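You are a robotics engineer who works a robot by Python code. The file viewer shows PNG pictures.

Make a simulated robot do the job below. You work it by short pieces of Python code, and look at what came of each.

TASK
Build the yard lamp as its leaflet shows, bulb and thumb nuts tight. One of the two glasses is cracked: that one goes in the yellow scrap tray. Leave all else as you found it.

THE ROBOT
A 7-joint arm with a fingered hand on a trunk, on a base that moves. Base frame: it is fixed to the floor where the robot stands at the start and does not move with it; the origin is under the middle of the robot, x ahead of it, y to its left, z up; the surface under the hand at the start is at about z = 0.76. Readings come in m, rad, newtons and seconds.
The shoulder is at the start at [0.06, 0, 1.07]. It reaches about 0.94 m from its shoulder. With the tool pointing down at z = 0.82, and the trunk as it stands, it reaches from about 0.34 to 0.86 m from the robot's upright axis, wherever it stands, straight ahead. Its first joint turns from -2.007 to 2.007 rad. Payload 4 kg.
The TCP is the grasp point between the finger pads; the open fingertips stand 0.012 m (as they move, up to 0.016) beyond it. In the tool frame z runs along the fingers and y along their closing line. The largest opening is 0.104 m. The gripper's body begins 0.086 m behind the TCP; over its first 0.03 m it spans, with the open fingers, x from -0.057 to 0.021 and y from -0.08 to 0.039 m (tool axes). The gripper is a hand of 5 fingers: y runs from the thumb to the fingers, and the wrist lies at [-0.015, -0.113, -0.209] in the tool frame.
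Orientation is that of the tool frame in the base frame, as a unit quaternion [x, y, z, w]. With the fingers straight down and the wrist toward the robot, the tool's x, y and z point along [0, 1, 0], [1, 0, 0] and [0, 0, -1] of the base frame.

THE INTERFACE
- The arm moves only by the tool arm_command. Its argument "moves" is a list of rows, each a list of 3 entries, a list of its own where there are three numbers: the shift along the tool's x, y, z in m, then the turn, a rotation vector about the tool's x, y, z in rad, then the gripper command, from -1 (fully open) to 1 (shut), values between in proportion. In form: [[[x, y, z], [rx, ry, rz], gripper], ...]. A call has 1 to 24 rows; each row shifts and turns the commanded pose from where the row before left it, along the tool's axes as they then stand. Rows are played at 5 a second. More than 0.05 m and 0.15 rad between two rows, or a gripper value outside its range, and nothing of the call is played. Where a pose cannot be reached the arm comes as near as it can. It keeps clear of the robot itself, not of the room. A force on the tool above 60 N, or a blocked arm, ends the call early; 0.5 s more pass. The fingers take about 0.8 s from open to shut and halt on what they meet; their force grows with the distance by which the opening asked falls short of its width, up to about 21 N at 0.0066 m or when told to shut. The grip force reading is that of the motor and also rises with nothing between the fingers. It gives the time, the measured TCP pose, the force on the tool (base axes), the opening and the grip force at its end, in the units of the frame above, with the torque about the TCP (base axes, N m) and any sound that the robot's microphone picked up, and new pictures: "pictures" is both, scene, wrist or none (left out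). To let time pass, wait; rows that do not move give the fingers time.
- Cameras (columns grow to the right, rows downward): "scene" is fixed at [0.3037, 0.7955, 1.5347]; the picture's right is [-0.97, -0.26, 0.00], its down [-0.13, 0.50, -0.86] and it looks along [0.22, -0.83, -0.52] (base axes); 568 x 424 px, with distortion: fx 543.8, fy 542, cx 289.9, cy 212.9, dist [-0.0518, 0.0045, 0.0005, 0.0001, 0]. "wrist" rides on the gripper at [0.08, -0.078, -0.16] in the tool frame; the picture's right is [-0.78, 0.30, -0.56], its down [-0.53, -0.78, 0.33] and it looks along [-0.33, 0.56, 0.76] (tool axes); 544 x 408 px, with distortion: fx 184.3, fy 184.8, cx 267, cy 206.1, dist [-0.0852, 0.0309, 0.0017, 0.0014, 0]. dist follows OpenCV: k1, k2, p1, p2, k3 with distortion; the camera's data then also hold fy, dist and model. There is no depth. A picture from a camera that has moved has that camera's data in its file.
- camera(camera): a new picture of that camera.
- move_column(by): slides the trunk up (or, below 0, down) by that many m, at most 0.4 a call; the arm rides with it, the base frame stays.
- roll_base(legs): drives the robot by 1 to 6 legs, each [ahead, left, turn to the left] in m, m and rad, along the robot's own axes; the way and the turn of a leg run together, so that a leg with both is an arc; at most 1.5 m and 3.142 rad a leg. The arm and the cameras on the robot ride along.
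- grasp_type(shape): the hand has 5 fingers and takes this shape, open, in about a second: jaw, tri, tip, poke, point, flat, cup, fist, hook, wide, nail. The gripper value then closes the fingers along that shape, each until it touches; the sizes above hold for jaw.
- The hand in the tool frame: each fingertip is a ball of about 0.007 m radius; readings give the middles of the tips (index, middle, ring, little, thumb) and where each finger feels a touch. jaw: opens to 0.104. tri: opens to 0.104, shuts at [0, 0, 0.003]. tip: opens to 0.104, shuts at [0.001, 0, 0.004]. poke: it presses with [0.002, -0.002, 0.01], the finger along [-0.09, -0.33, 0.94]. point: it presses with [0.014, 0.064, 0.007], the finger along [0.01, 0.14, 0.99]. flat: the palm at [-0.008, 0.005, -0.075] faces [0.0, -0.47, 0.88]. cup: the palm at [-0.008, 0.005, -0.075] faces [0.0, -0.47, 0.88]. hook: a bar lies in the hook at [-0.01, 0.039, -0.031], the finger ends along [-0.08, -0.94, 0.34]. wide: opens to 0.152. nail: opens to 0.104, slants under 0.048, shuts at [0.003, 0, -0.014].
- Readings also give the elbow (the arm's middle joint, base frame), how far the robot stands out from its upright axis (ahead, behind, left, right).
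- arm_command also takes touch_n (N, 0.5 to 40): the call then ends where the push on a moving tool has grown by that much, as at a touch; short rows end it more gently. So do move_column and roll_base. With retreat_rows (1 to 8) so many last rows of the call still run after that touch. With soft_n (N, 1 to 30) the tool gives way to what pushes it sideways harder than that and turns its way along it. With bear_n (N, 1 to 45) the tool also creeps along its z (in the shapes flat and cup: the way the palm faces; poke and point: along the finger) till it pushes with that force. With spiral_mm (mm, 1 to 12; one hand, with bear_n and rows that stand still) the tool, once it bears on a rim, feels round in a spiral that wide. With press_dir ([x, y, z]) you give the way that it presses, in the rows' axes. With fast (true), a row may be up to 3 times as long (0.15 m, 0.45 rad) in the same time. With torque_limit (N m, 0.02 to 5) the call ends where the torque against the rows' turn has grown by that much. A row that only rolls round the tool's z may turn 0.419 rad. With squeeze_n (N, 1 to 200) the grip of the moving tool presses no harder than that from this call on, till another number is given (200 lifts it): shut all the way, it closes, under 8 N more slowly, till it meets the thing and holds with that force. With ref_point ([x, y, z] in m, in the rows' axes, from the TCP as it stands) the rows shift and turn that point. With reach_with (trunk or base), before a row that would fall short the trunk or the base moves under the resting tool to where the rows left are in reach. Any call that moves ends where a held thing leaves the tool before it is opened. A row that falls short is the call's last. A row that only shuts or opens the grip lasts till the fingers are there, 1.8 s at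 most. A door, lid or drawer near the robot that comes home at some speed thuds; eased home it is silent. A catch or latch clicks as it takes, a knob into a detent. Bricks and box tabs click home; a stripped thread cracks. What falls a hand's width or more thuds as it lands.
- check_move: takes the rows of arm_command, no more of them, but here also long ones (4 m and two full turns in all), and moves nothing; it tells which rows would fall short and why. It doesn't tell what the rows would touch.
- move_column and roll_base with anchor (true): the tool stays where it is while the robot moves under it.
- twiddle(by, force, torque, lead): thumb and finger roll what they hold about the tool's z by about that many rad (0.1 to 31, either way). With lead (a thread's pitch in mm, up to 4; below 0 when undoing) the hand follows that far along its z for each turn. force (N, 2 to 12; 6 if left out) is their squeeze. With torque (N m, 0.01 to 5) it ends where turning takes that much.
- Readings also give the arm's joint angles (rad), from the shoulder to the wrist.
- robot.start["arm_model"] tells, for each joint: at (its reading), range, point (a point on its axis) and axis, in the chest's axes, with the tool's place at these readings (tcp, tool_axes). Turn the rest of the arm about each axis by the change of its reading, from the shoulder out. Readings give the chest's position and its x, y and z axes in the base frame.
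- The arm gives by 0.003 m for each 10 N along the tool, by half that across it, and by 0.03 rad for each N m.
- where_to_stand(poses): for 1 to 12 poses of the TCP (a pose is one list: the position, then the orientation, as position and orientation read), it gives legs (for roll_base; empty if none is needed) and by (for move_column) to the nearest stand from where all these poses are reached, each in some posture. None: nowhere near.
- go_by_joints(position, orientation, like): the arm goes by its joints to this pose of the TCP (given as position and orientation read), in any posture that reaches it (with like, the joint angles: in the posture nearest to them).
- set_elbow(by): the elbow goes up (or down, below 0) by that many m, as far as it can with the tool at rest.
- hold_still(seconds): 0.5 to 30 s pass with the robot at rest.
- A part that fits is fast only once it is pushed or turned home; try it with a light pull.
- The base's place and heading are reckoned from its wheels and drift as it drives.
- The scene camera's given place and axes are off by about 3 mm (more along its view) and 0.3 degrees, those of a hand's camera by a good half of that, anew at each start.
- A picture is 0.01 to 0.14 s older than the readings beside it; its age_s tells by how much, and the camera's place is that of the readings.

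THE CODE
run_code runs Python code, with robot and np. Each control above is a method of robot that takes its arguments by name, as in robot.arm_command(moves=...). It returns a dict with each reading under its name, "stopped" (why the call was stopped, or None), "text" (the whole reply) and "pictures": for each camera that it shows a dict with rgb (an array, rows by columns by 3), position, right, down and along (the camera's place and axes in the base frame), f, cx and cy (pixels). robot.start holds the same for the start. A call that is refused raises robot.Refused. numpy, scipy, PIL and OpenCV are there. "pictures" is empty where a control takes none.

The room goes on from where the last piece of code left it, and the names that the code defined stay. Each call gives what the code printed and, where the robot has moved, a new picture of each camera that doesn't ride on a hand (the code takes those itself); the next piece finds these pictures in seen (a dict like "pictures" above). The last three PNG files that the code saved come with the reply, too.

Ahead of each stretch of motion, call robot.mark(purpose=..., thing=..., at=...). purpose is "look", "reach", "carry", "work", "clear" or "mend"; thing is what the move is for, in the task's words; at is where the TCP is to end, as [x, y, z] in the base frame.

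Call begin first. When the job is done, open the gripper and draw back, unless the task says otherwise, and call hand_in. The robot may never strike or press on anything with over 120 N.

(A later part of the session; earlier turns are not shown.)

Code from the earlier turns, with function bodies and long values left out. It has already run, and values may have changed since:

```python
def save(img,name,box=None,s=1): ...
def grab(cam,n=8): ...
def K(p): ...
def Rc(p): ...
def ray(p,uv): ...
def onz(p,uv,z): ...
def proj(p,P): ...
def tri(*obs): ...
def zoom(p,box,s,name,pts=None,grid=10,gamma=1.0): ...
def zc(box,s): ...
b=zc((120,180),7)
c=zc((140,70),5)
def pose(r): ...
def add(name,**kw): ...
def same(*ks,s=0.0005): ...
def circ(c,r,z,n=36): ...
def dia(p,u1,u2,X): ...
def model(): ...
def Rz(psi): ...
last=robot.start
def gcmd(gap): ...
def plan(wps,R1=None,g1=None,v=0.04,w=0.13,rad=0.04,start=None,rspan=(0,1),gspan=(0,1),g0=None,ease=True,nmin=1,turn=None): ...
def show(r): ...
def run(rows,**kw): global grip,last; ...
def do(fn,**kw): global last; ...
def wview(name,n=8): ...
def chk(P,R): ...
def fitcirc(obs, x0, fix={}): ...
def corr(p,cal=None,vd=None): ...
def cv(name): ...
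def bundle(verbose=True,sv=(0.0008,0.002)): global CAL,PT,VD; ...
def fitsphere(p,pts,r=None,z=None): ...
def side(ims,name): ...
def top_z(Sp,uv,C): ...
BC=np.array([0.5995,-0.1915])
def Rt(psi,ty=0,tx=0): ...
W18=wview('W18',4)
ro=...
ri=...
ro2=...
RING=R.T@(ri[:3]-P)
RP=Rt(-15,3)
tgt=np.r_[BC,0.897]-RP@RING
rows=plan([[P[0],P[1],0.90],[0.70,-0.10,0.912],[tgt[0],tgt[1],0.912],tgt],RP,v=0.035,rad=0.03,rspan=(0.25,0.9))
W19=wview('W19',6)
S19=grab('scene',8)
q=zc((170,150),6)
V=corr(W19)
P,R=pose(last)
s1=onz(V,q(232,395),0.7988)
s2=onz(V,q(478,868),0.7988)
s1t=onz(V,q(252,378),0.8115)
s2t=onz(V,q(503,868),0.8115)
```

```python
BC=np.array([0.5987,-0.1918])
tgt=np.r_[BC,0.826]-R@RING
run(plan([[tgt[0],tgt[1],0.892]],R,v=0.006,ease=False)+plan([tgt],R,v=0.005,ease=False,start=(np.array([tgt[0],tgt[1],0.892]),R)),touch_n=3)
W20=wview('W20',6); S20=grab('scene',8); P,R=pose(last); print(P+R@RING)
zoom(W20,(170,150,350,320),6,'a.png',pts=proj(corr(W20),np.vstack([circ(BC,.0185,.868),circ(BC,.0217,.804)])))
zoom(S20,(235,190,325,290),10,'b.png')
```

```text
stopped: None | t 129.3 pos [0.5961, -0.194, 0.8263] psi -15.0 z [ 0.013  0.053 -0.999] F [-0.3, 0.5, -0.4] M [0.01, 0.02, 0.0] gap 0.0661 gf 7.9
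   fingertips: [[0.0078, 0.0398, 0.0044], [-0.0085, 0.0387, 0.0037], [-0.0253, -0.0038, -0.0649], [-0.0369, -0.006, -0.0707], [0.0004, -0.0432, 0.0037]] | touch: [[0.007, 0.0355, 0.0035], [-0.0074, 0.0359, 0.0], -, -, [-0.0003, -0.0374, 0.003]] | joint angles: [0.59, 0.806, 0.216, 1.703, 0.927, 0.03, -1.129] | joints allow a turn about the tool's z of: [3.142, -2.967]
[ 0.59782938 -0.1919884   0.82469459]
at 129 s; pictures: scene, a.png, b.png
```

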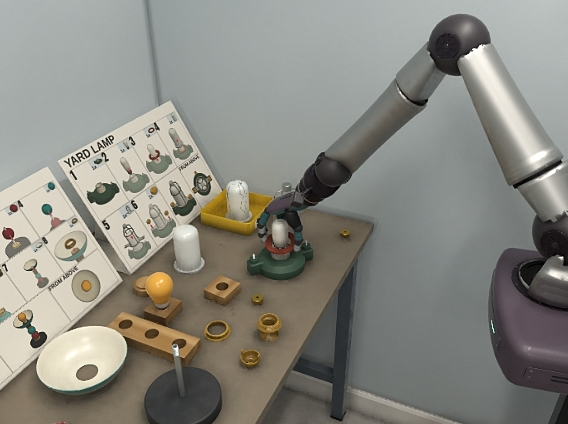

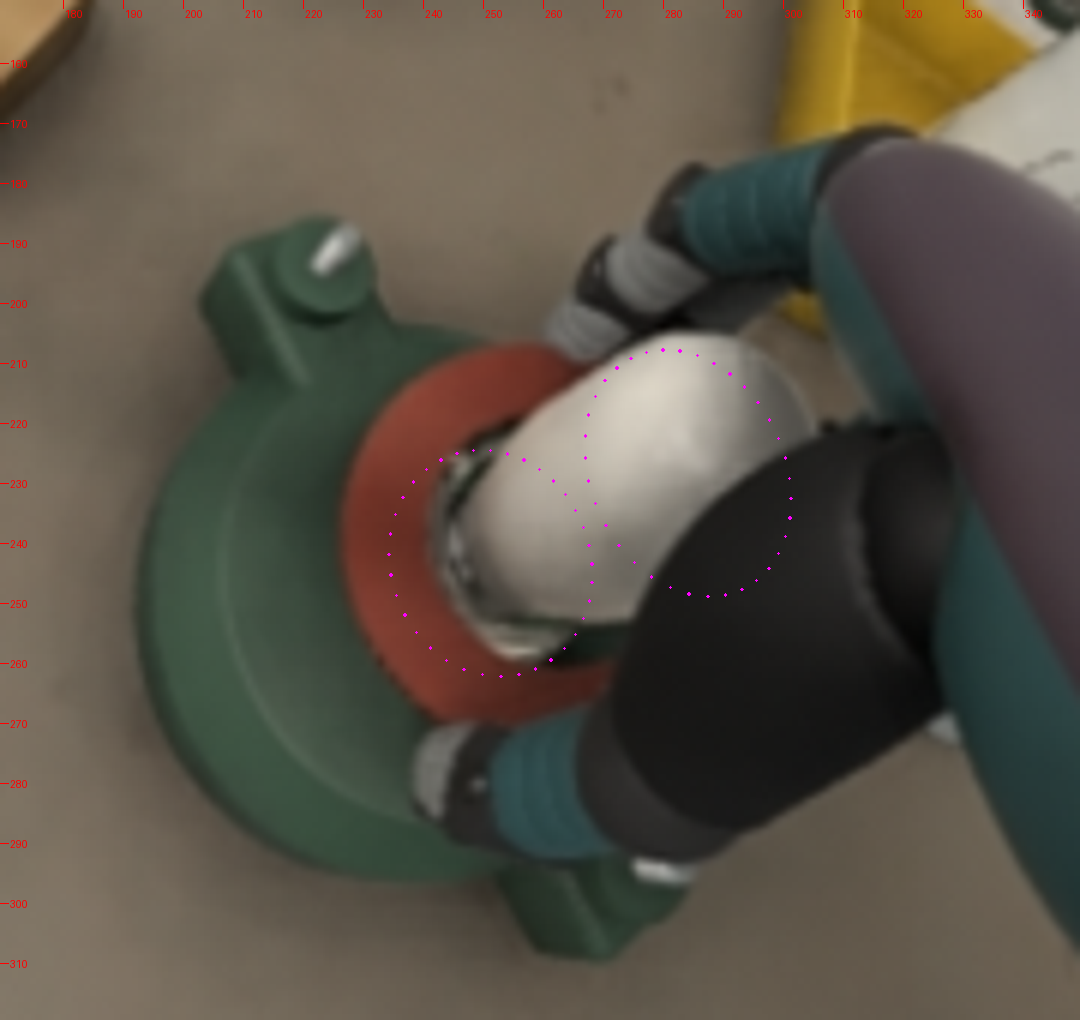

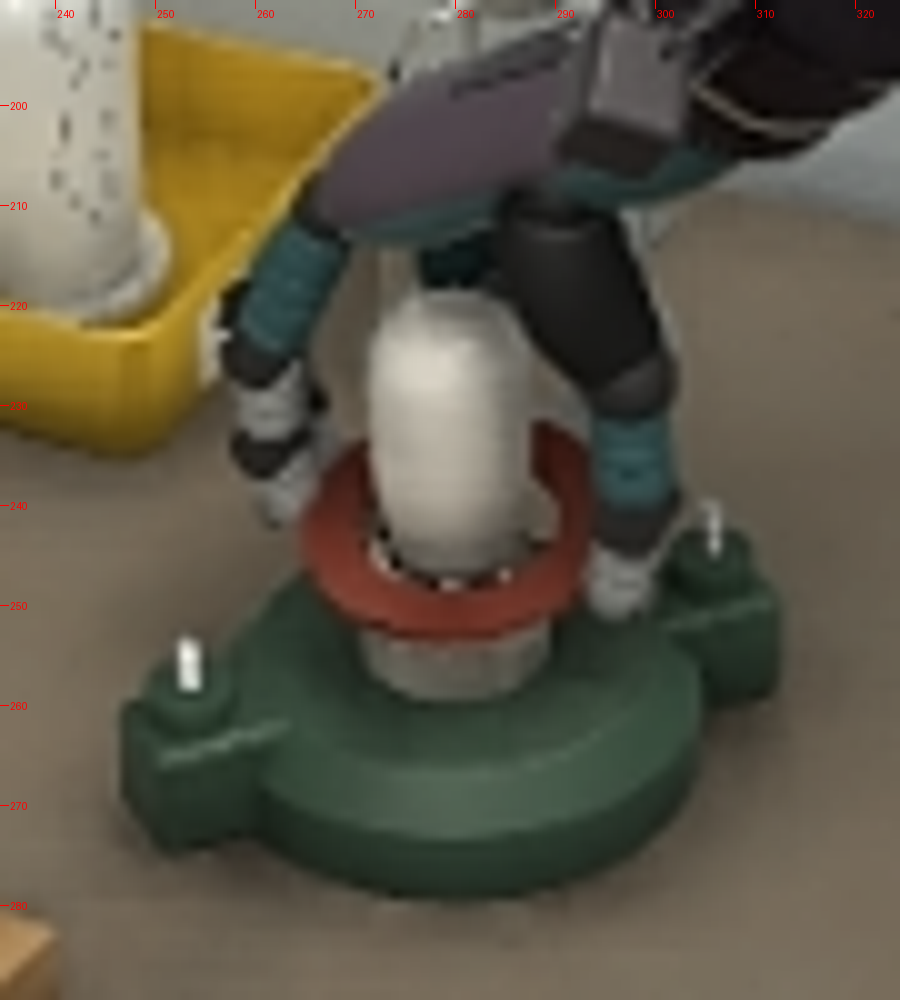

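```python
P,R=pose(last)
tgt=P+R@np.array([0.0007,0.0015,0]); tgt[2]=0.823
run(plan([tgt],R,v=0.004,ease=False)+plan([[tgt[0],tgt[1],0.801]],R,v=0.002,ease=False,start=(tgt,R)),touch_n=2.2)
W21=wview('W21',6); S21=grab('scene',8); P,R=pose(last); print(P+R@RING)
zoom(W21,(170,150,350,320),6,'a.png',pts=proj(corr(W21),np.vstack([circ(BC,.0185,.868),circ(BC,.0217,.804)])))
zoom(S21,(235,190,325,290),10,'b.png')
```

```text
stopped: stopped in row 9: the force on the tool changed by as much as was asked; the commanded pose now lies on the row's line, as far along as the tool got | t 131.7 pos [0.5986, -0.1953, 0.812] psi -14.9 z [ 0.011  0.051 -0.999] F [0.0, 2.0, -0.2] M [-0.01, -0.01, 0.0] gap 0.0656 gf 7.8
   fingertips: [[0.0087, 0.0401, 0.0039], [-0.0092, 0.0386, 0.003], [-0.0253, -0.0038, -0.0649], [-0.0369, -0.006, -0.0707], [0.0004, -0.0432, 0.0037]] | touch: [[0.0076, 0.0352, 0.0], [-0.0068, 0.0349, -0.0009], -, -, [-0.0012, -0.0368, 0.0033]] | joint angles: [0.627, 0.853, 0.269, 1.689, 0.906, -0.01, -1.141] | joints allow a turn about the tool's z of: [0.349, -2.967] | stopped in row 9: the force on the tool changed by as much as was asked; the commanded pose now lies on the row's line, as far along as the tool got
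[ 0.60032676 -0.1932903   0.81038941]
at 132 s; pictures: scene, a.png, b.png
```

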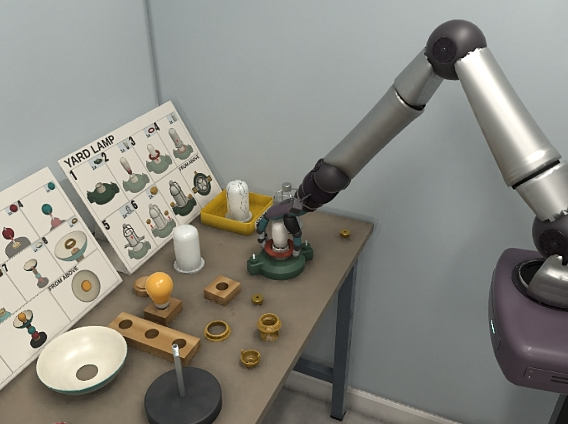

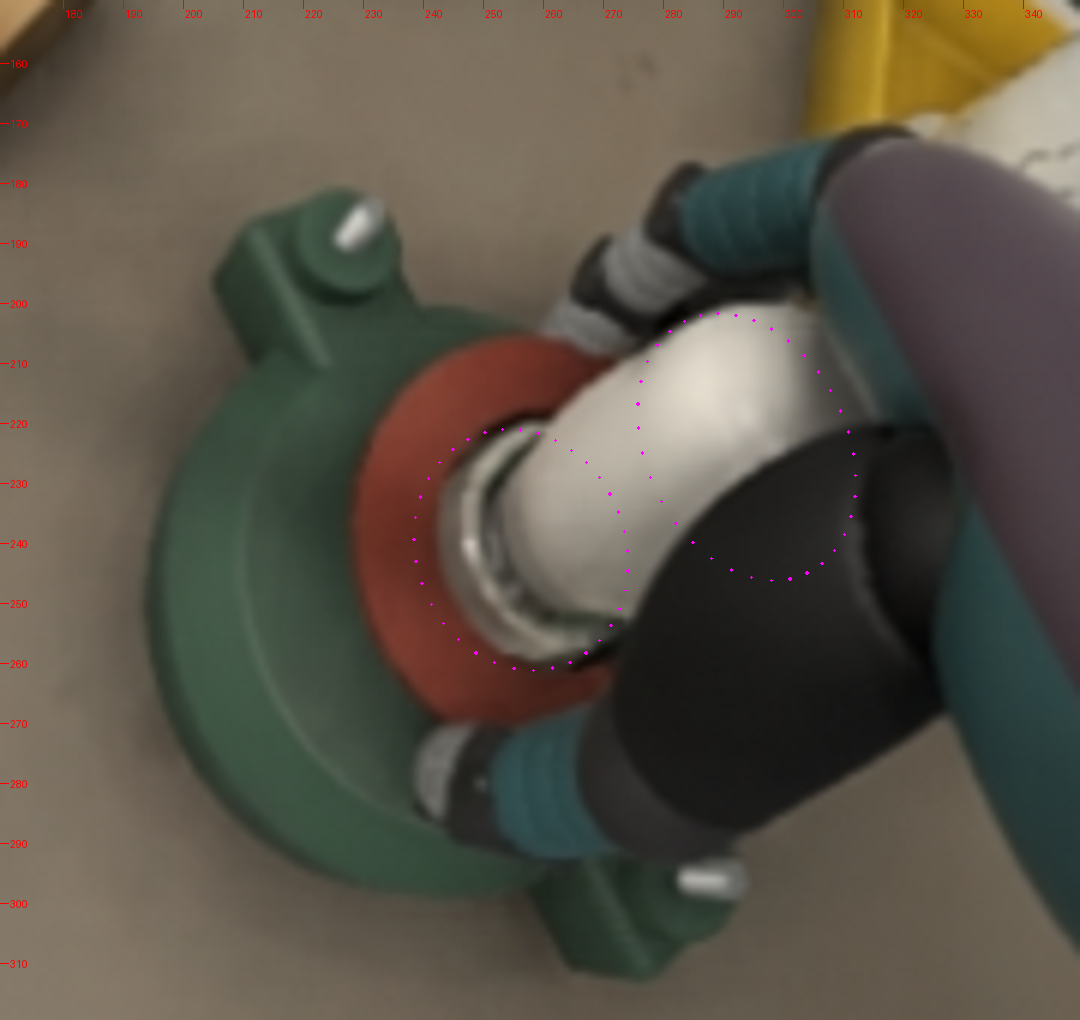

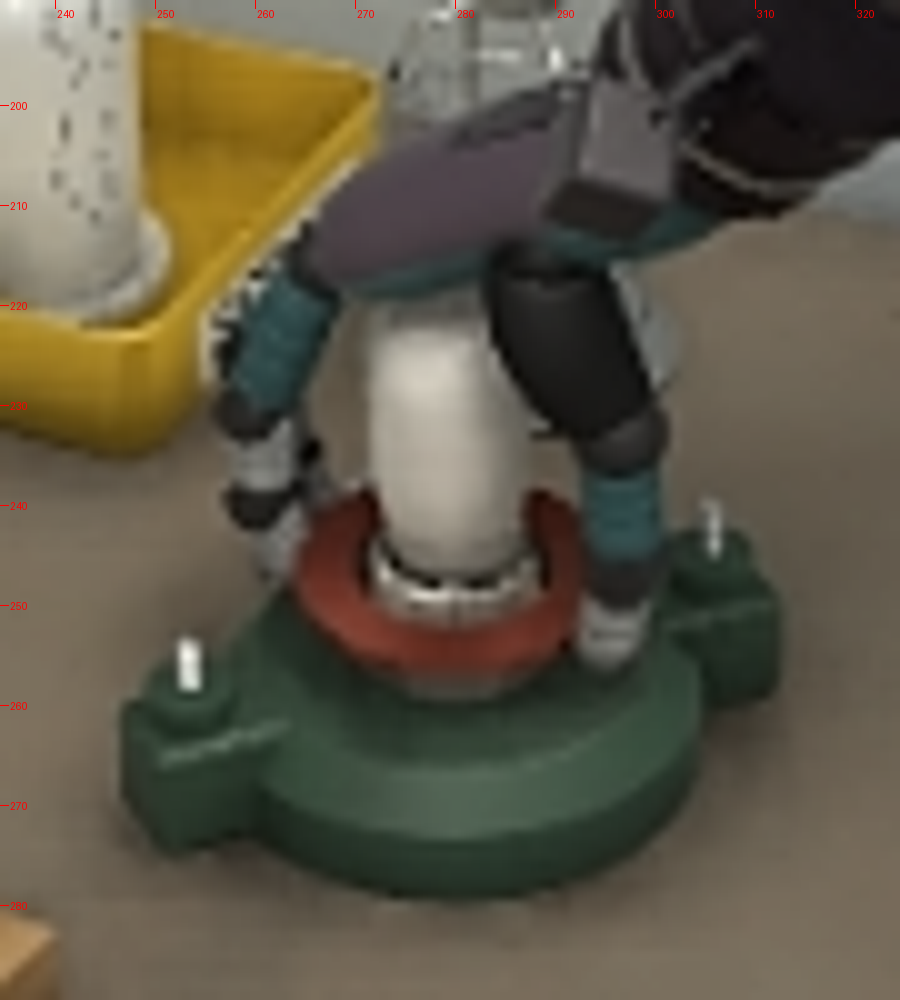

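```python
robot.mark(purpose='clear',thing='red ring',at=[*BC,0.91])
run([[[0.001,0,0],[0,0,0],1.0],[[0,0,0],[0,0,0],gcmd(0.086)],[[0,0,0],[0,0,0],gcmd(0.086)]])
W22=wview('W22',6); S22=grab('scene',8); P,R=pose(last)
pts=np.vstack([circ(BC,.0373,.794),circ(BC,.023,.794)])
zoom(W22,(170,150,350,320),6,'a.png',pts=proj(corr(W22),pts))
zoom(S22,(235,190,325,290),10,'b.png',pts=proj(corr(S22),pts))
```

```text
stopped: None | t 133.2 pos [0.6004, -0.1934, 0.8129] psi -15.0 z [ 0.013  0.053 -0.999] F [-0.3, 0.2, -0.1] M [0.0, -0.02, 0.03] gap 0.0862 gf 0.0
   mean force: [-0.13, 0.05, -0.06] | fingertips: [[0.0094, 0.0497, 0.0038], [-0.0098, 0.0517, 0.0043], [-0.0244, -0.0081, -0.0562], [-0.0371, -0.0081, -0.0633], [0.0, -0.0514, 0.0028]] | joint angles: [0.62, 0.85, 0.264, 1.689, 0.908, -0.009, -1.138] | joints allow a turn about the tool's z of: [0.349, -2.967]
at 133 s; pictures: scene, a.png, b.png
```

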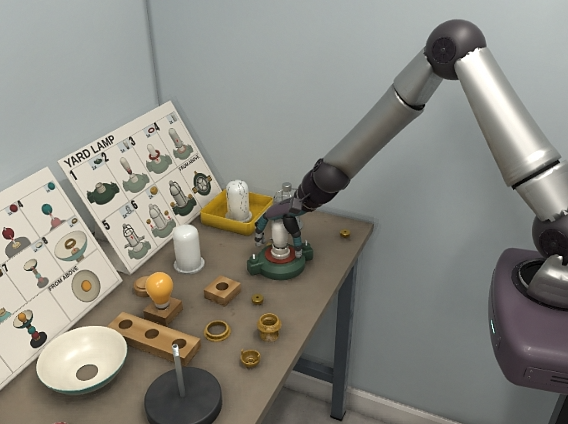

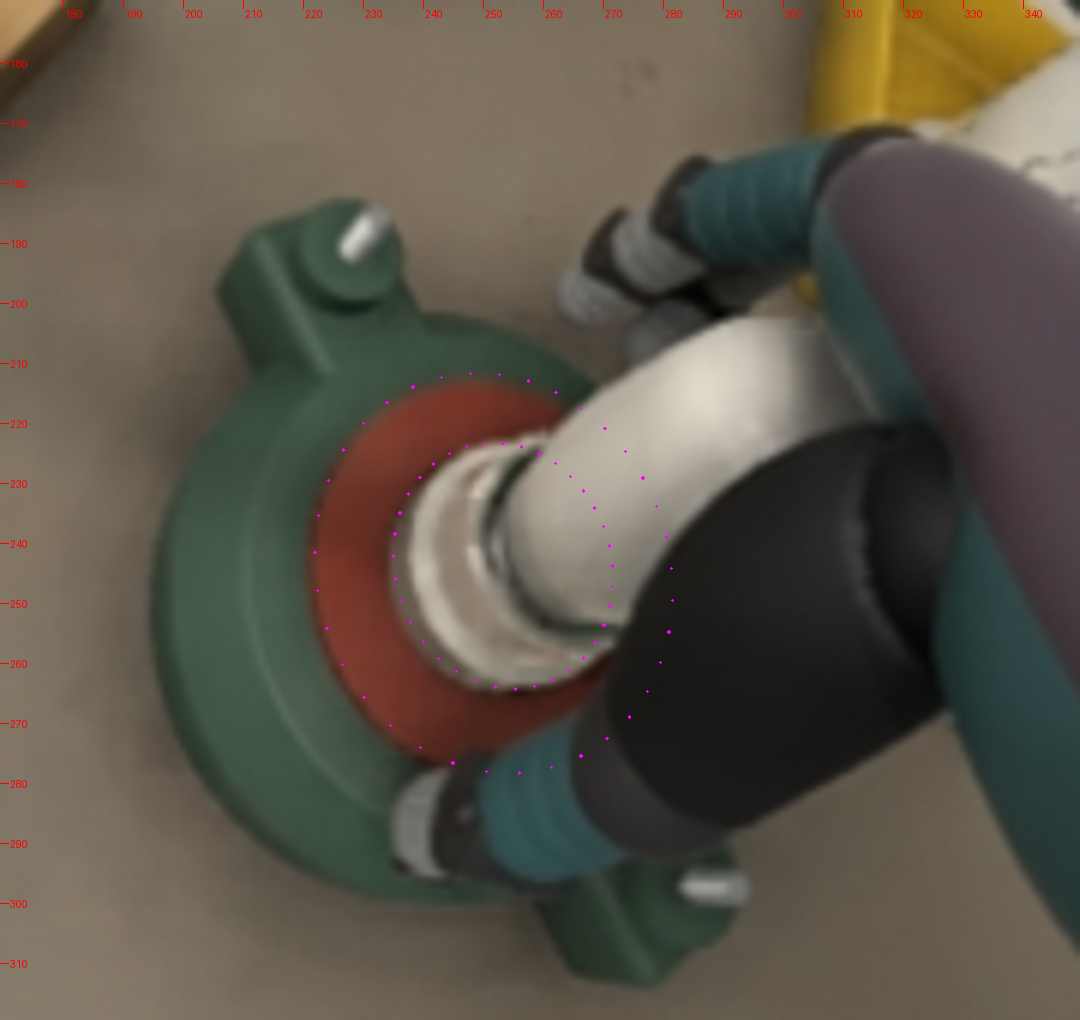

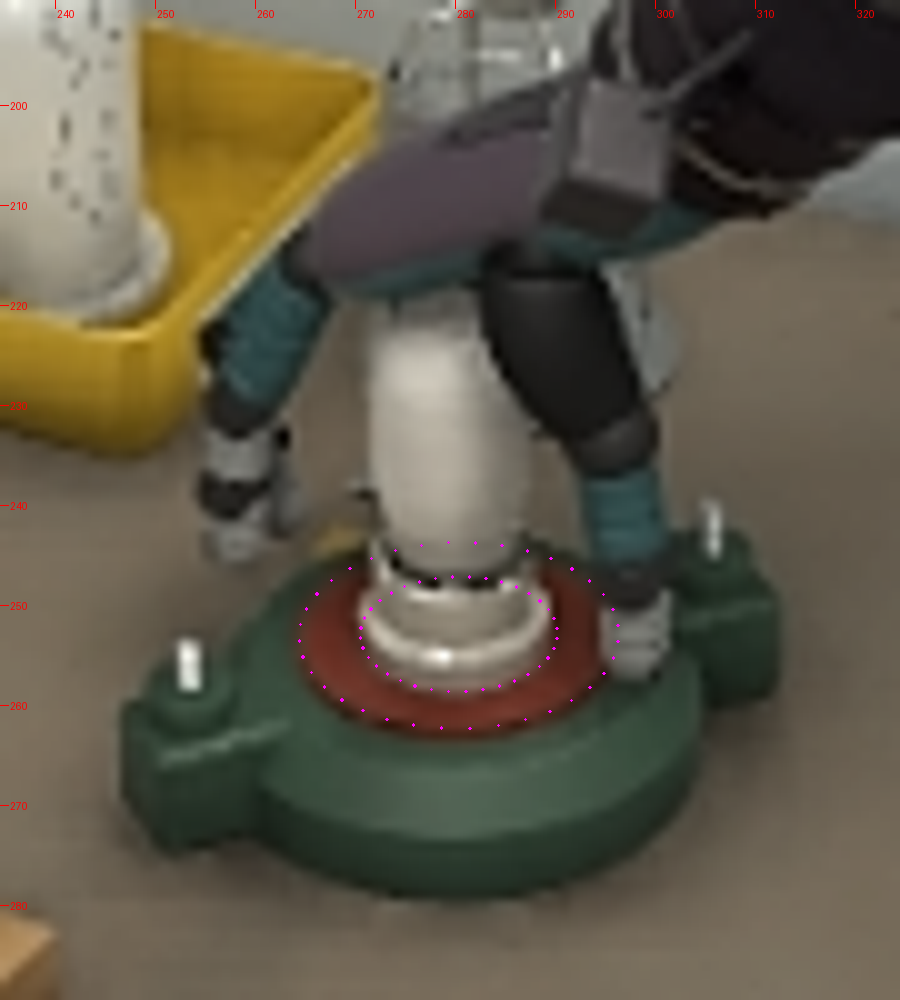

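```python
q0=zc((0,140),4)
gf=fitcirc([(cv('W1'),[q0(489,430),q0(505,480),q0(550,518),q0(600,529),q0(660,512),q0(700,475)]),(cv('S'),[b(376,597),b(400,634),b(470,653),b(560,628),b(594,578)]),(cv('W0'),[c(436,280),c(455,330),c(520,363),c(562,330)]),
  (corr(W19),[zc((170,150),6)(*u) for u in [(172,15),(215,62),(290,89),(350,70),(374,25)]])],[.808,-.135,.764,.035])
GL=gf[:2]
P,R=pose(last); RL=Rz(-12)
tgt=np.r_[GL,0.832]+0.001*RL[:,1]
run(plan([[P[0],P[1],0.905]],R,v=0.025,ease=False))
robot.mark(purpose='reach',thing='whole glass',at=tgt.tolist())
run(plan([[P[0]+0.02,P[1]+0.005,0.912],[tgt[0],tgt[1],0.905],[tgt[0],tgt[1],0.86]],RL,v=0.04,rad=0.025,rspan=(0,0.7)))
W23=wview('W23',6); S23=grab('scene',8); P,R=pose(last); print(tgt)
pts=np.vstack([circ(GL,.036,.763),circ(GL,.0287,.846)])
zoom(W23,(170,170,330,320),6,'a.png',pts=proj(corr(W23),pts))
zoom(S23,(140,185,230,285),10,'b.png',pts=proj(corr(S23),pts))
```

```text
[ 0.8084 -0.135   0.7622  0.0364] rms px 0.41
stopped: None | t 134.6 pos [0.599, -0.1924, 0.9054] psi -15.0 z [ 0.013  0.053 -0.999] F [0.1, -0.4, 0.6] M [-0.02, 0.02, 0.0] gap 0.0862 gf 0.0
   fingertips: [[0.0094, 0.0497, 0.0038], [-0.0091, 0.0494, 0.0046], [-0.025, -0.0067, -0.0546], [-0.0363, -0.008, -0.0625], [0.0, -0.0514, 0.0028]] | joint angles: [0.332, 0.632, -0.12, 1.689, 0.85, 0.269, -0.892] | joints allow a turn about the tool's z of: [2.618, -2.618]
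stopped: None | t 136.7 pos [0.8117, -0.1366, 0.8568] psi -12.1 z [ 0.002 -0.006 -1.   ] F [-0.1, 0.6, -0.9] M [-0.02, 0.01, 0.03] gap 0.0862 gf 0.1
   fingertips: [[0.0094, 0.0497, 0.0038], [-0.0091, 0.0494, 0.0046], [-0.025, -0.0067, -0.0546], [-0.0363, -0.008, -0.0625], [0.0, -0.0514, 0.0028]] | joint angles: [0.019, 1.222, -0.478, 0.785, 0.653, 0.578, -0.278] | joints allow a turn about the tool's z of: [1.047, -0.698]
[ 0.80934761 -0.13517454  0.832     ]
at 137 s; pictures: scene, a.png, b.png
```

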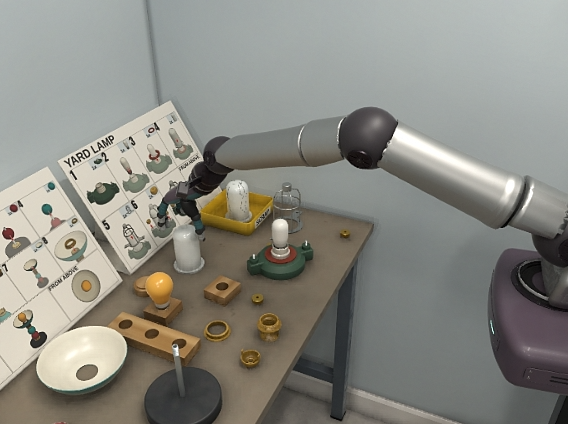

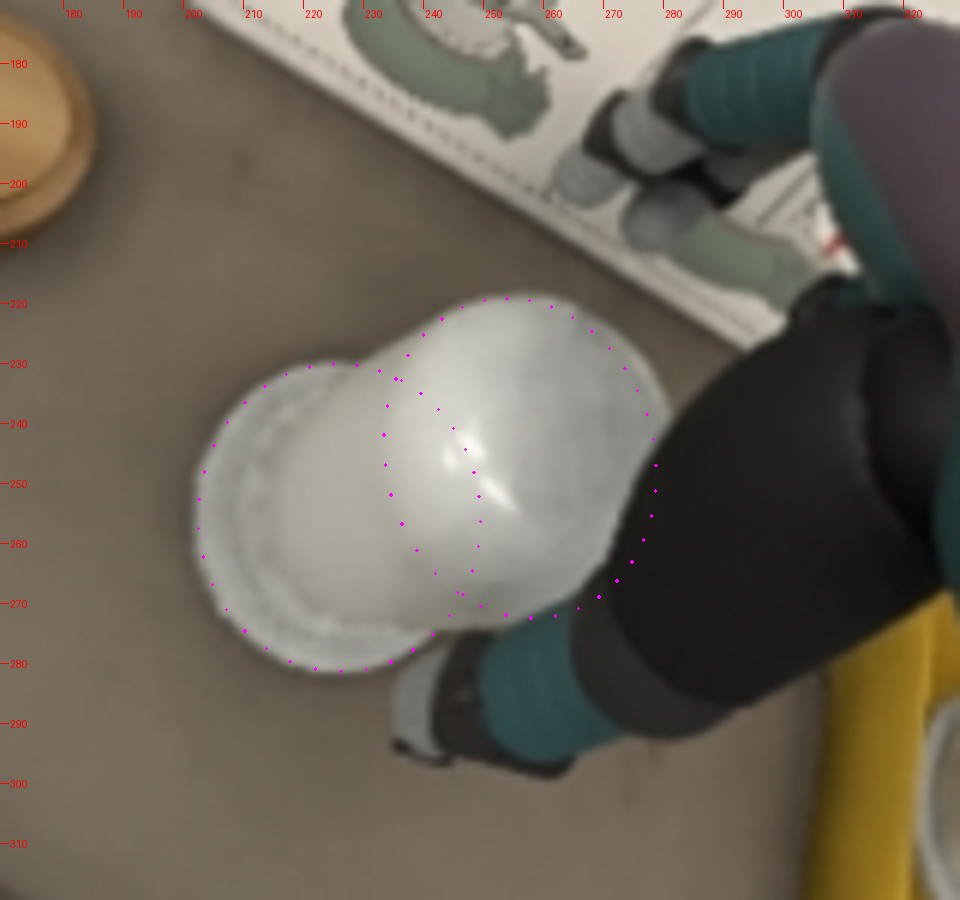

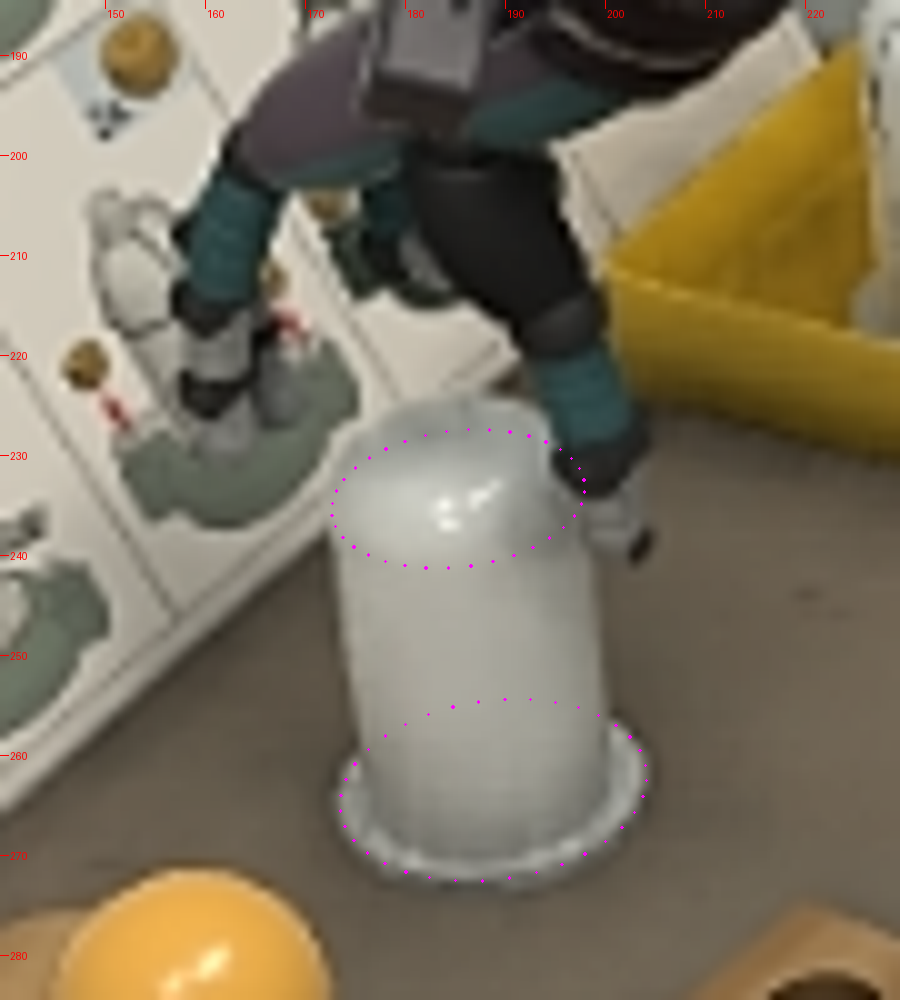

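```python
run(plan([tgt],RL,g1=gcmd(0.072),v=0.013)+[[[0,0,0],[0,0,0],1.0],[[0,0,0],[0,0,0],1.0]],squeeze_n=11)
W24=wview('W24',6); P,R=pose(last)
zoom(W24,(170,170,330,320),6,'a.png',pts=proj(corr(W24),pts))
```

```text
stopped: None | t 139.2 pos [0.808, -0.1344, 0.8336] psi -12.1 z [-0.003  0.003 -1.   ] F [-0.7, 0.4, -0.3] M [0.0, 0.0, -0.03] gap 0.0509 gf 11.3
   mean force: [0.12, -0.04, 0.08] | fingertips: [[0.009, 0.0289, 0.0035], [-0.0086, 0.0309, 0.004], [-0.0254, -0.0077, -0.0578], [-0.0361, -0.008, -0.0655], [0.0001, -0.0372, 0.0024]] | touch: [[0.007, 0.0236, 0.0042], [-0.0081, 0.0259, 0.0046], -, -, [-0.0005, -0.0319, 0.0031]] | joint angles: [0.026, 1.246, -0.452, 0.801, 0.661, 0.539, -0.297] | joints allow a turn about the tool's z of: [1.047, -0.698]
at 139 s; pictures: scene, a.png
```

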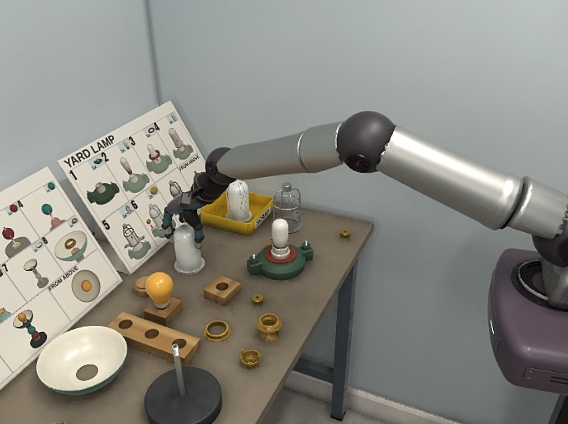

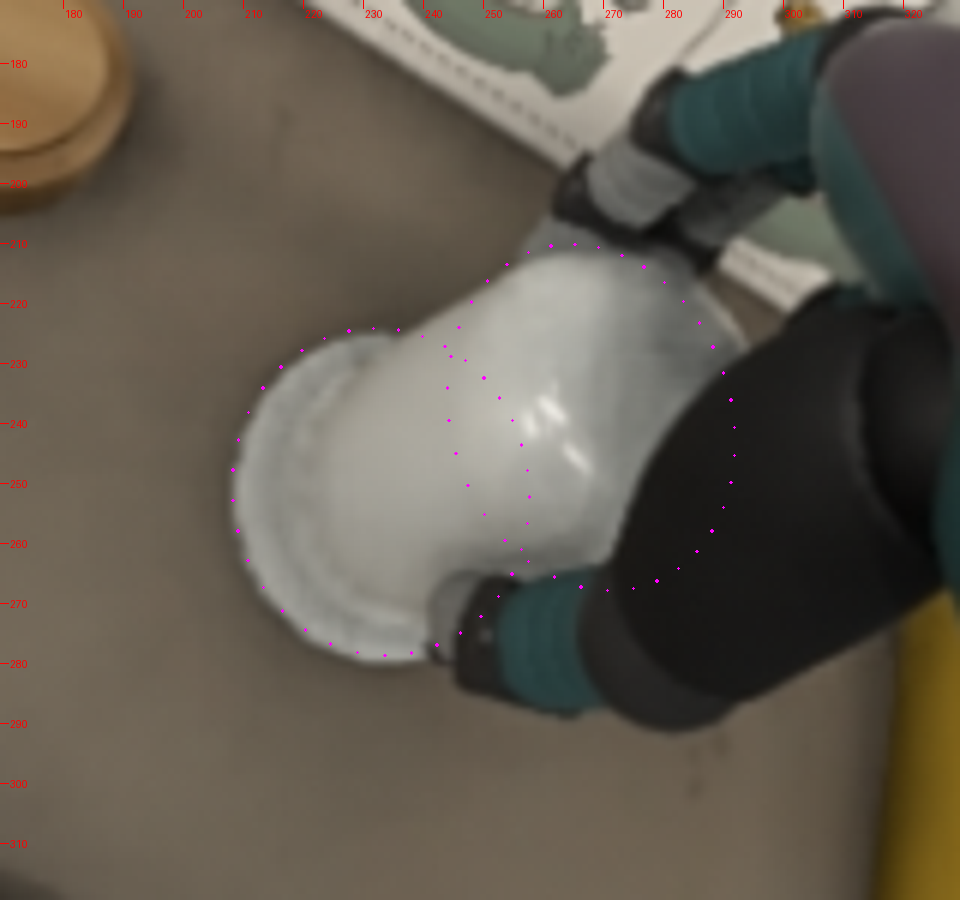

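```python
q=zc((170,170),6)
g_=fitcirc([(corr(W24),[q(234,490),q(250,405),q(300,350),q(370,332),q(250,570),q(310,640),q(390,662)])],[.808,-.135,.7625,.0364],{2:.7625,3:.0364})
GOFF=R.T@(g_[:3]-P); print(GOFF)
RP=Rz(-15)
tgt=np.r_[BC,0.895]-RP@GOFF
robot.mark(purpose='carry',thing='whole glass',at=[*BC,0.866])
run(plan([[P[0],P[1],0.90],[0.70,-0.163,0.983],[tgt[0],tgt[1],0.983],tgt],RP,v=0.035,rad=0.04,rspan=(0.2,0.9))); print(tgt)
W25=wview('W25',6); S25=grab('scene',8); P,R=pose(last)
G=P+R@GOFF; print(G)
pts=np.vstack([circ(G,.0364,G[2]),circ(BC,.0373,.793)])
zoom(W25,(150,190,310,320),7,'a.png',pts=proj(corr(W25),pts))
zoom(S25,(235,160,325,280),9,'b.png',pts=proj(corr(S25),pts))
```

```text
[ 0.8077 -0.1353  0.7625  0.0364] rms px 0.33
[-0.00116387  0.0001439   0.0710972 ]
stopped: None | t 141.9 pos [0.596, -0.194, 0.9663] psi -15.1 z [ 0.002 -0.003 -1.   ] F [0.5, 0.6, -2.2] M [0.0, -0.03, 0.0] gap 0.0491 gf 10.3
   fingertips: [[0.0086, 0.0281, 0.0044], [-0.009, 0.0307, 0.0042], [-0.0255, -0.0048, -0.064], [-0.0373, -0.0056, -0.0698], [0.0001, -0.0372, 0.0024]] | touch: [[0.0075, 0.0229, 0.004], [-0.0077, 0.0252, 0.0038], -, -, [-0.0001, -0.0328, 0.0032]] | joint angles: [0.099, 0.536, -0.401, 1.672, 0.749, 0.405, -0.735] | joints allow a turn about the tool's z of: [2.618, -2.443]
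[ 0.59886223 -0.19063854  0.9660972 ]
[ 0.59600833 -0.19538691  0.89520666]
at 142 s; pictures: scene, a.png, b.png
```

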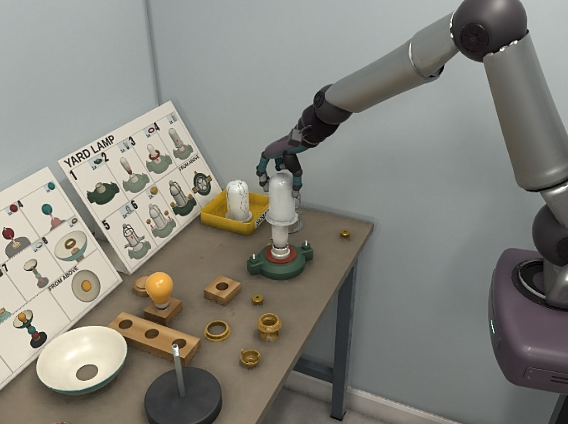

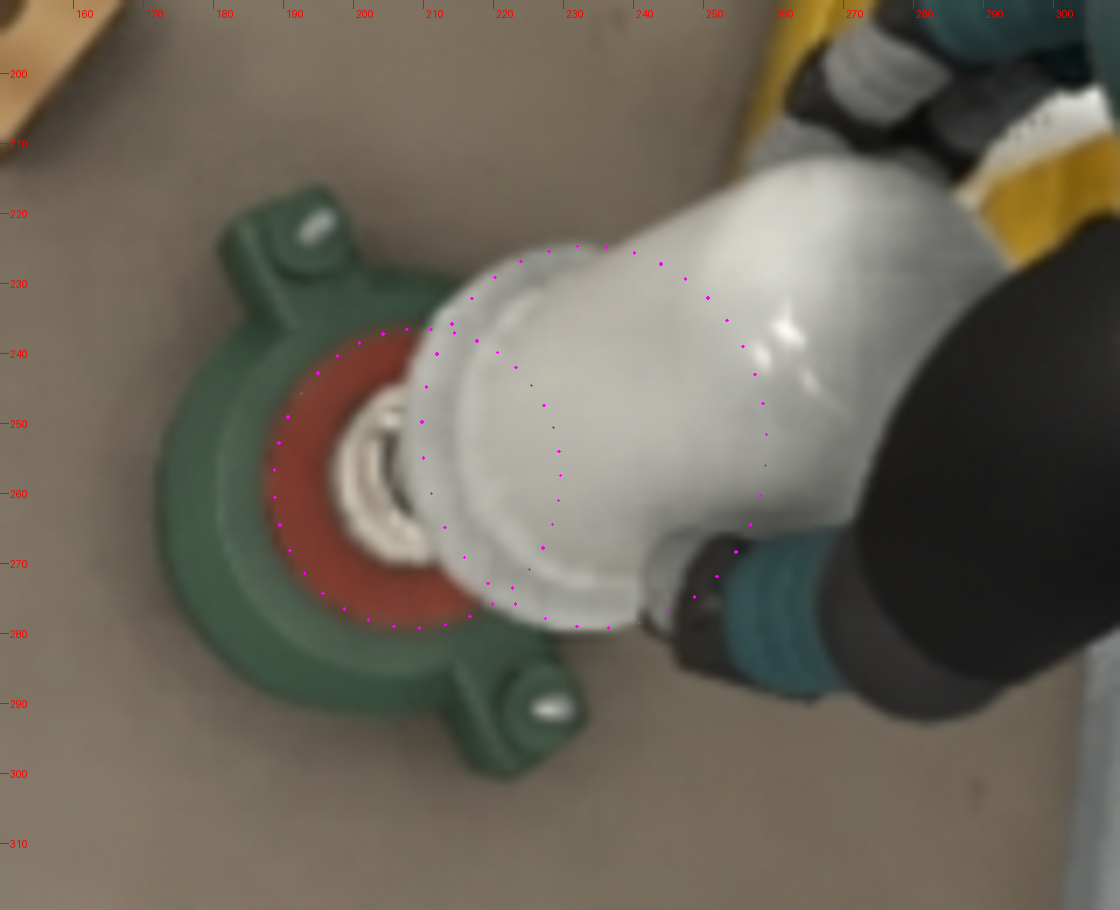

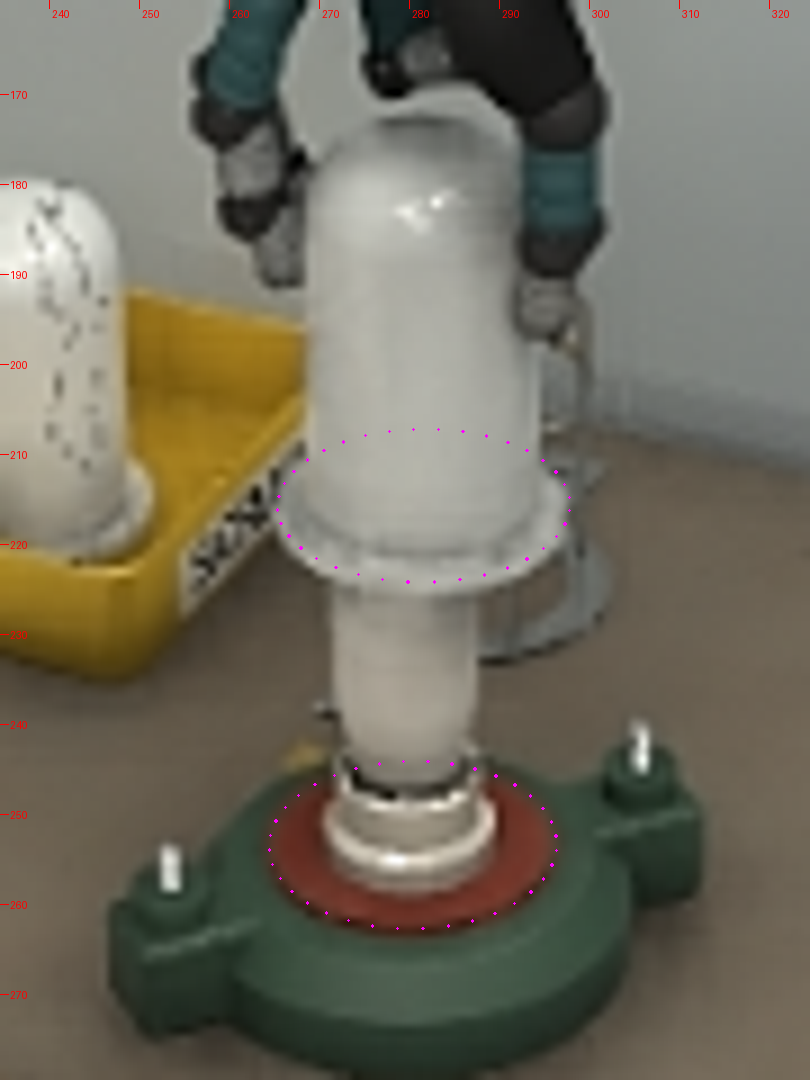

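```python
q=zc((150,190),7); qs=zc((235,160),9); V=corr(W25); S=cv('S')
fl=fitcirc([(V,[q(403,430),q(420,345),q(470,283),q(530,250),q(580,243),q(412,500),q(450,570),q(510,615),q(590,631)])],[.596,-.195,.895,.0364],{2:G[2]+.001,3:.0364})
ga=fitcirc([(V,[q(264,470),q(285,395),q(340,343),q(400,326),q(285,555),q(340,610),q(410,630),q(470,618)])],[.596,-.195,.793,.0373],{2:.793,3:.0373})
fl2=fitcirc([(S,[qs(273,510),qs(300,562),qs(360,588),qs(420,593),qs(500,582),qs(550,555),qs(569,510),qs(550,475),qs(295,470)])],[.596,-.195,.895,.0364],{2:G[2]+.001})
ga2=fitcirc([(S,[qs(267,848),qs(290,895),qs(350,927),qs(410,935),qs(480,922),qs(535,888),qs(555,840),qs(530,795),qs(295,800)])],[.596,-.195,.793,.0373],{2:.793})
s1=onz(V,q(308,233),0.7988); s2=onz(V,q(543,708),0.7988); print(s1,s2,(s1+s2)/2)
print(tri((V,q(308,233)),(S,qs(171,888))),tri((V,q(543,708)),(S,qs(641,767))))
```

```text
[ 0.5949 -0.1915  0.8962  0.0364] rms px 0.15
[ 0.5986 -0.1892  0.793   0.0373] rms px 0.4
[ 0.5951 -0.1894  0.8962  0.0371] rms px 0.13
[ 0.5987 -0.1903  0.793   0.0376] rms px 0.18
[ 0.64986194 -0.14723767  0.7988    ] [ 0.54716121 -0.23151599  0.7988    ] [ 0.59851157 -0.18937683  0.7988    ]
(array([ 0.6495, -0.147 ,  0.8003]), [0.0001, 0.0001]) (array([ 0.5473, -0.2308,  0.8003]), [0.0002, 0.0002])
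at 142 s; pictures: none, as the robot has not moved
```

```python
P,R=pose(last); GOFF=R.T@(fl[:3]-[0,0,0.001]-P); print(GOFF)
t1=P+[0.0037,0.0015,-0.008]; t2=t1.copy(); t2[2]=0.812+GOFF[2]
run(plan([t1],R,v=0.009,ease=False)+plan([t2],R,v=0.005,ease=False,start=(t1,R)),touch_n=3)
W26=wview('W26',6); S26=grab('scene',8); P,R=pose(last)
G=P+R@GOFF; print(G)
pts=np.vstack([circ(G,.0364,G[2]+.001),circ(BC,.0373,.793)])
zoom(W26,(165,180,325,320),7,'a.png',pts=proj(corr(W26),pts))
zoom(S26,(235,190,325,290),10,'b.png',pts=proj(corr(S26),pts))
```

```text
[ 0.0023208  -0.00189748  0.07108224]
stopped: None | t 145.9 pos [0.6012, -0.1913, 0.8851] psi -15.1 z [-0.    -0.003 -1.   ] F [0.2, 0.0, -2.0] M [0.02, 0.0, -0.05] gap 0.0497 gf 11.0
   fingertips: [[0.0086, 0.0281, 0.0044], [-0.009, 0.0307, 0.0042], [-0.0249, -0.0041, -0.0662], [-0.0373, -0.0056, -0.0698], [0.0001, -0.0372, 0.0024]] | touch: [[0.0067, 0.0227, 0.0035], [-0.0073, 0.0245, 0.0036], -, -, [-0.001, -0.0318, 0.0026]] | joint angles: [0.286, 0.672, -0.14, 1.702, 0.883, 0.192, -0.929] | joints allow a turn about the tool's z of: [2.793, -2.793]
[ 0.59994686 -0.18876403  0.81401083]
at 146 s; pictures: scene, a.png, b.png
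```

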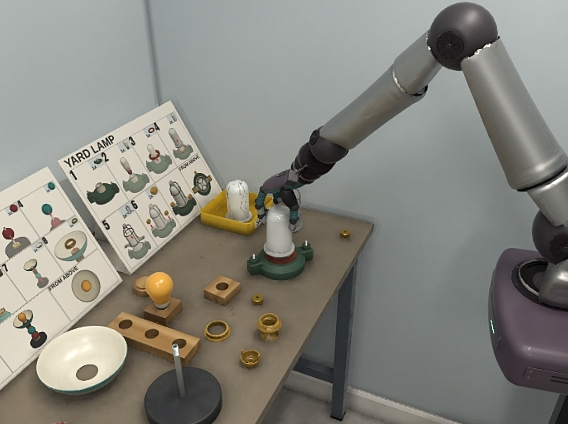

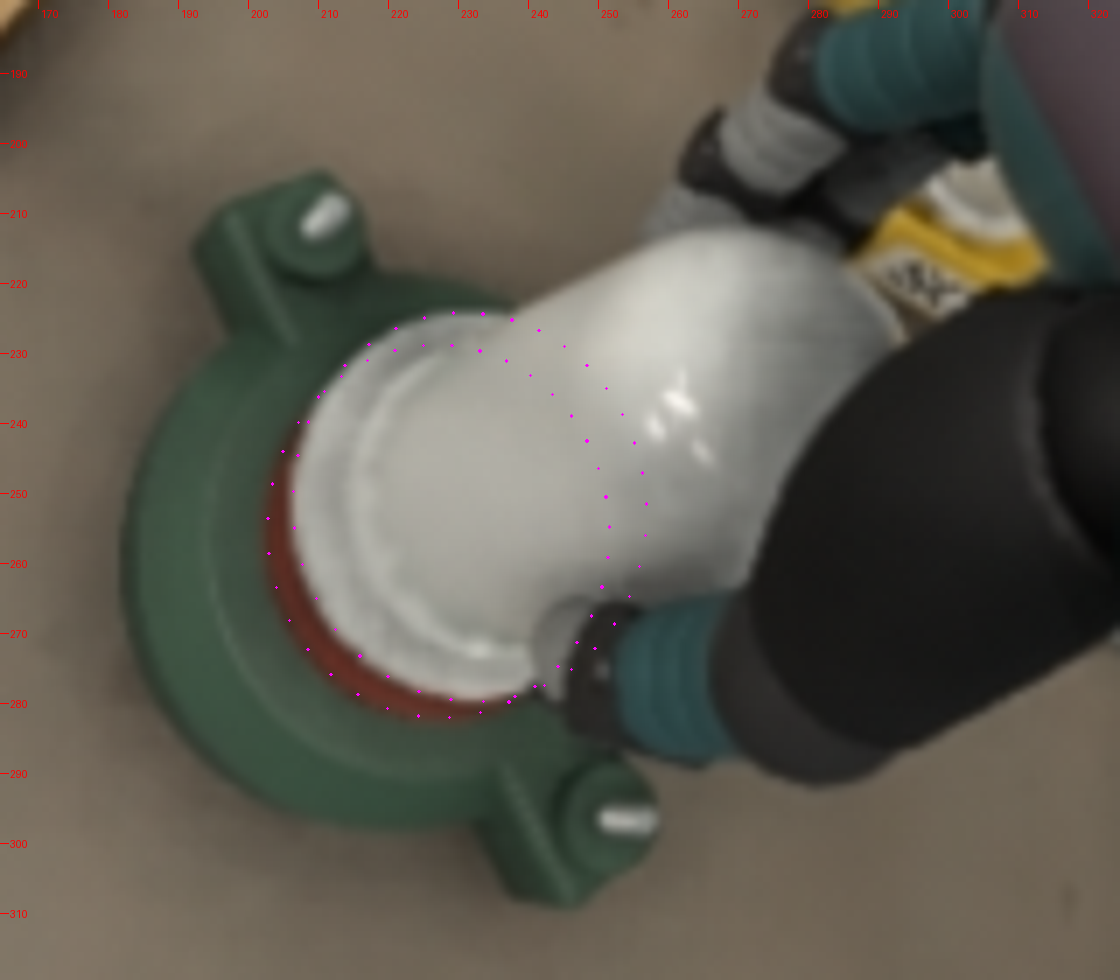

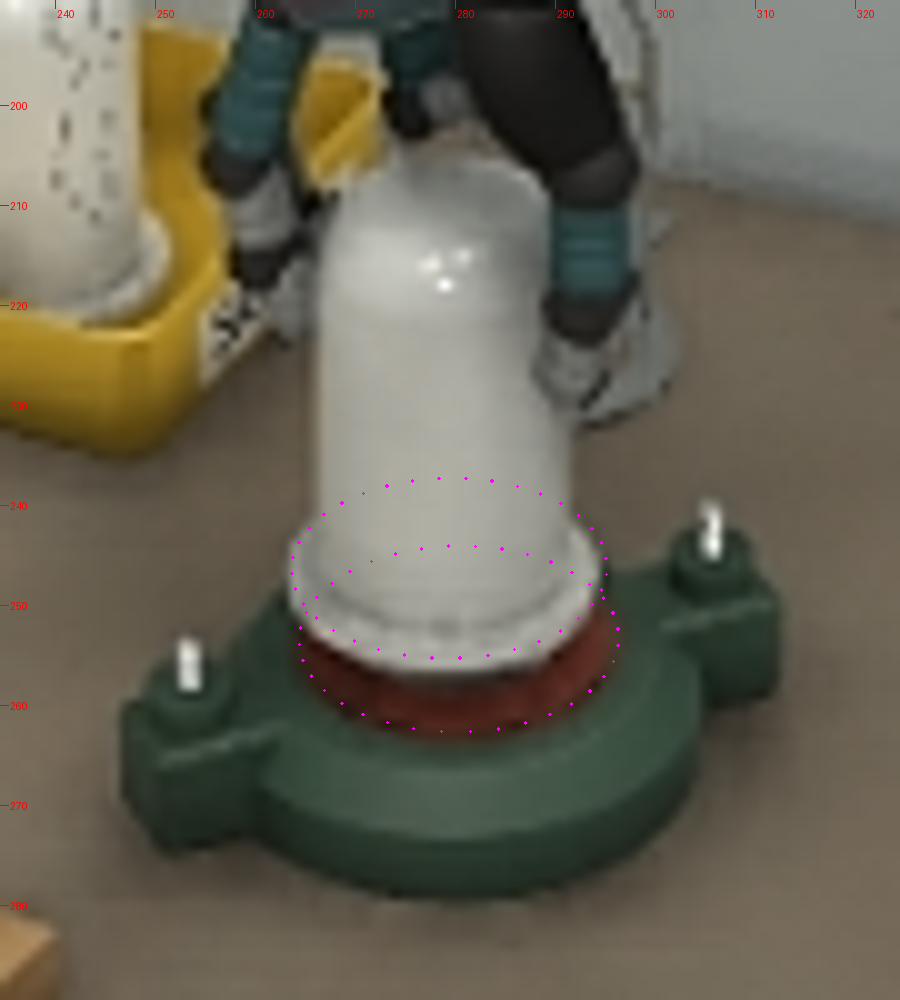

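```python
q=zc((165,180),7); qs=zc((235,190),10); V=corr(W26)
fl=fitcirc([(V,[q(291,500),q(308,418),q(360,350),q(420,317),q(470,310),q(302,575),q(345,645),q(410,690),q(480,701)])],[.596,-.195,.815,.0364],{2:G[2]+.001,3:.0364})
s1=onz(V,q(315,227),0.7995); s2=onz(V,q(612,818),0.7995); print(s1,s2,(s1+s2)/2)
bt=fitcirc([(V,[q(207,540),q(225,440),q(262,370),q(225,640),q(290,735),q(380,776),q(450,777)])],[.596,-.195,.79,.048],{2:.790})
fl2=fitcirc([(S,[qs(286,575),qs(315,635),qs(380,665),qs(445,672),qs(520,662),qs(580,627),qs(603,575),qs(585,535),qs(305,530)])],[.596,-.195,.815,.0364],{2:G[2]+.0005})
print(fl[:2]-(s1+s2)[:2]/2,fl[:2]-bt[:2],fl2[:2]-ga2[:2])
```

```text
[ 0.5999 -0.1882  0.815   0.0364] rms px 0.16
[ 0.64923299 -0.14936688  0.7995    ] [ 0.54705358 -0.2332852   0.7995    ] [ 0.59814329 -0.19132604  0.7995    ]
[ 0.5987 -0.1921  0.79    0.0487] rms px 0.33
[ 0.6001 -0.1847  0.8145  0.037 ] rms px 0.16
[0.00177327 0.00310004] [0.00126343 0.00391591] [0.00137586 0.0056204 ]
at 146 s; pictures: none, as the robot has not moved
```

```python
P,R=pose(last)
t1=P+[-0.0014,-0.0032,-0.004]; t2=t1.copy(); t2[2]=0.859
run(plan([t1],R,v=0.003,ease=False)+plan([t2],R,v=0.0025,ease=False,start=(t1,R)),touch_n=3.5)
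W27=wview('W27',6); S27=grab('scene',8); P,R=pose(last)
G=P+R@GOFF; print(G)
pts=np.vstack([circ(G,.0364,G[2]+.001),circ(BC,.0373,.793)])
zoom(W27,(165,180,325,320),7,'a.png')
zoom(S27,(235,190,325,290),10,'b.png')
```

```text
stopped: stopped in row 9: the force on the tool changed by as much as was asked; the commanded pose now lies on the row's line, as far along as the tool got | t 148.2 pos [0.6003, -0.1945, 0.868] psi -15.1 z [-0.    -0.003 -1.   ] F [0.5, -0.5, -0.5] M [0.01, 0.03, 0.0] gap 0.0497 gf 11.4
   fingertips: [[0.0086, 0.0281, 0.0044], [-0.0095, 0.0295, 0.0027], [-0.0249, -0.0041, -0.0662], [-0.0373, -0.0056, -0.0698], [0.0001, -0.0372, 0.0024]] | touch: [[0.0066, 0.024, 0.0036], [-0.0076, 0.0266, 0.0029], -, -, [-0.0005, -0.0325, 0.0025]] | joint angles: [0.346, 0.702, -0.066, 1.703, 0.897, 0.147, -0.974] | joints allow a turn about the tool's z of: [2.793, -2.967] | stopped in row 9: the force on the tool changed by as much as was asked; the commanded pose now lies on the row's line, as far along as the tool got
[ 0.59904686 -0.19196403  0.79691083]
at 148 s; pictures: scene, a.png, b.png
```

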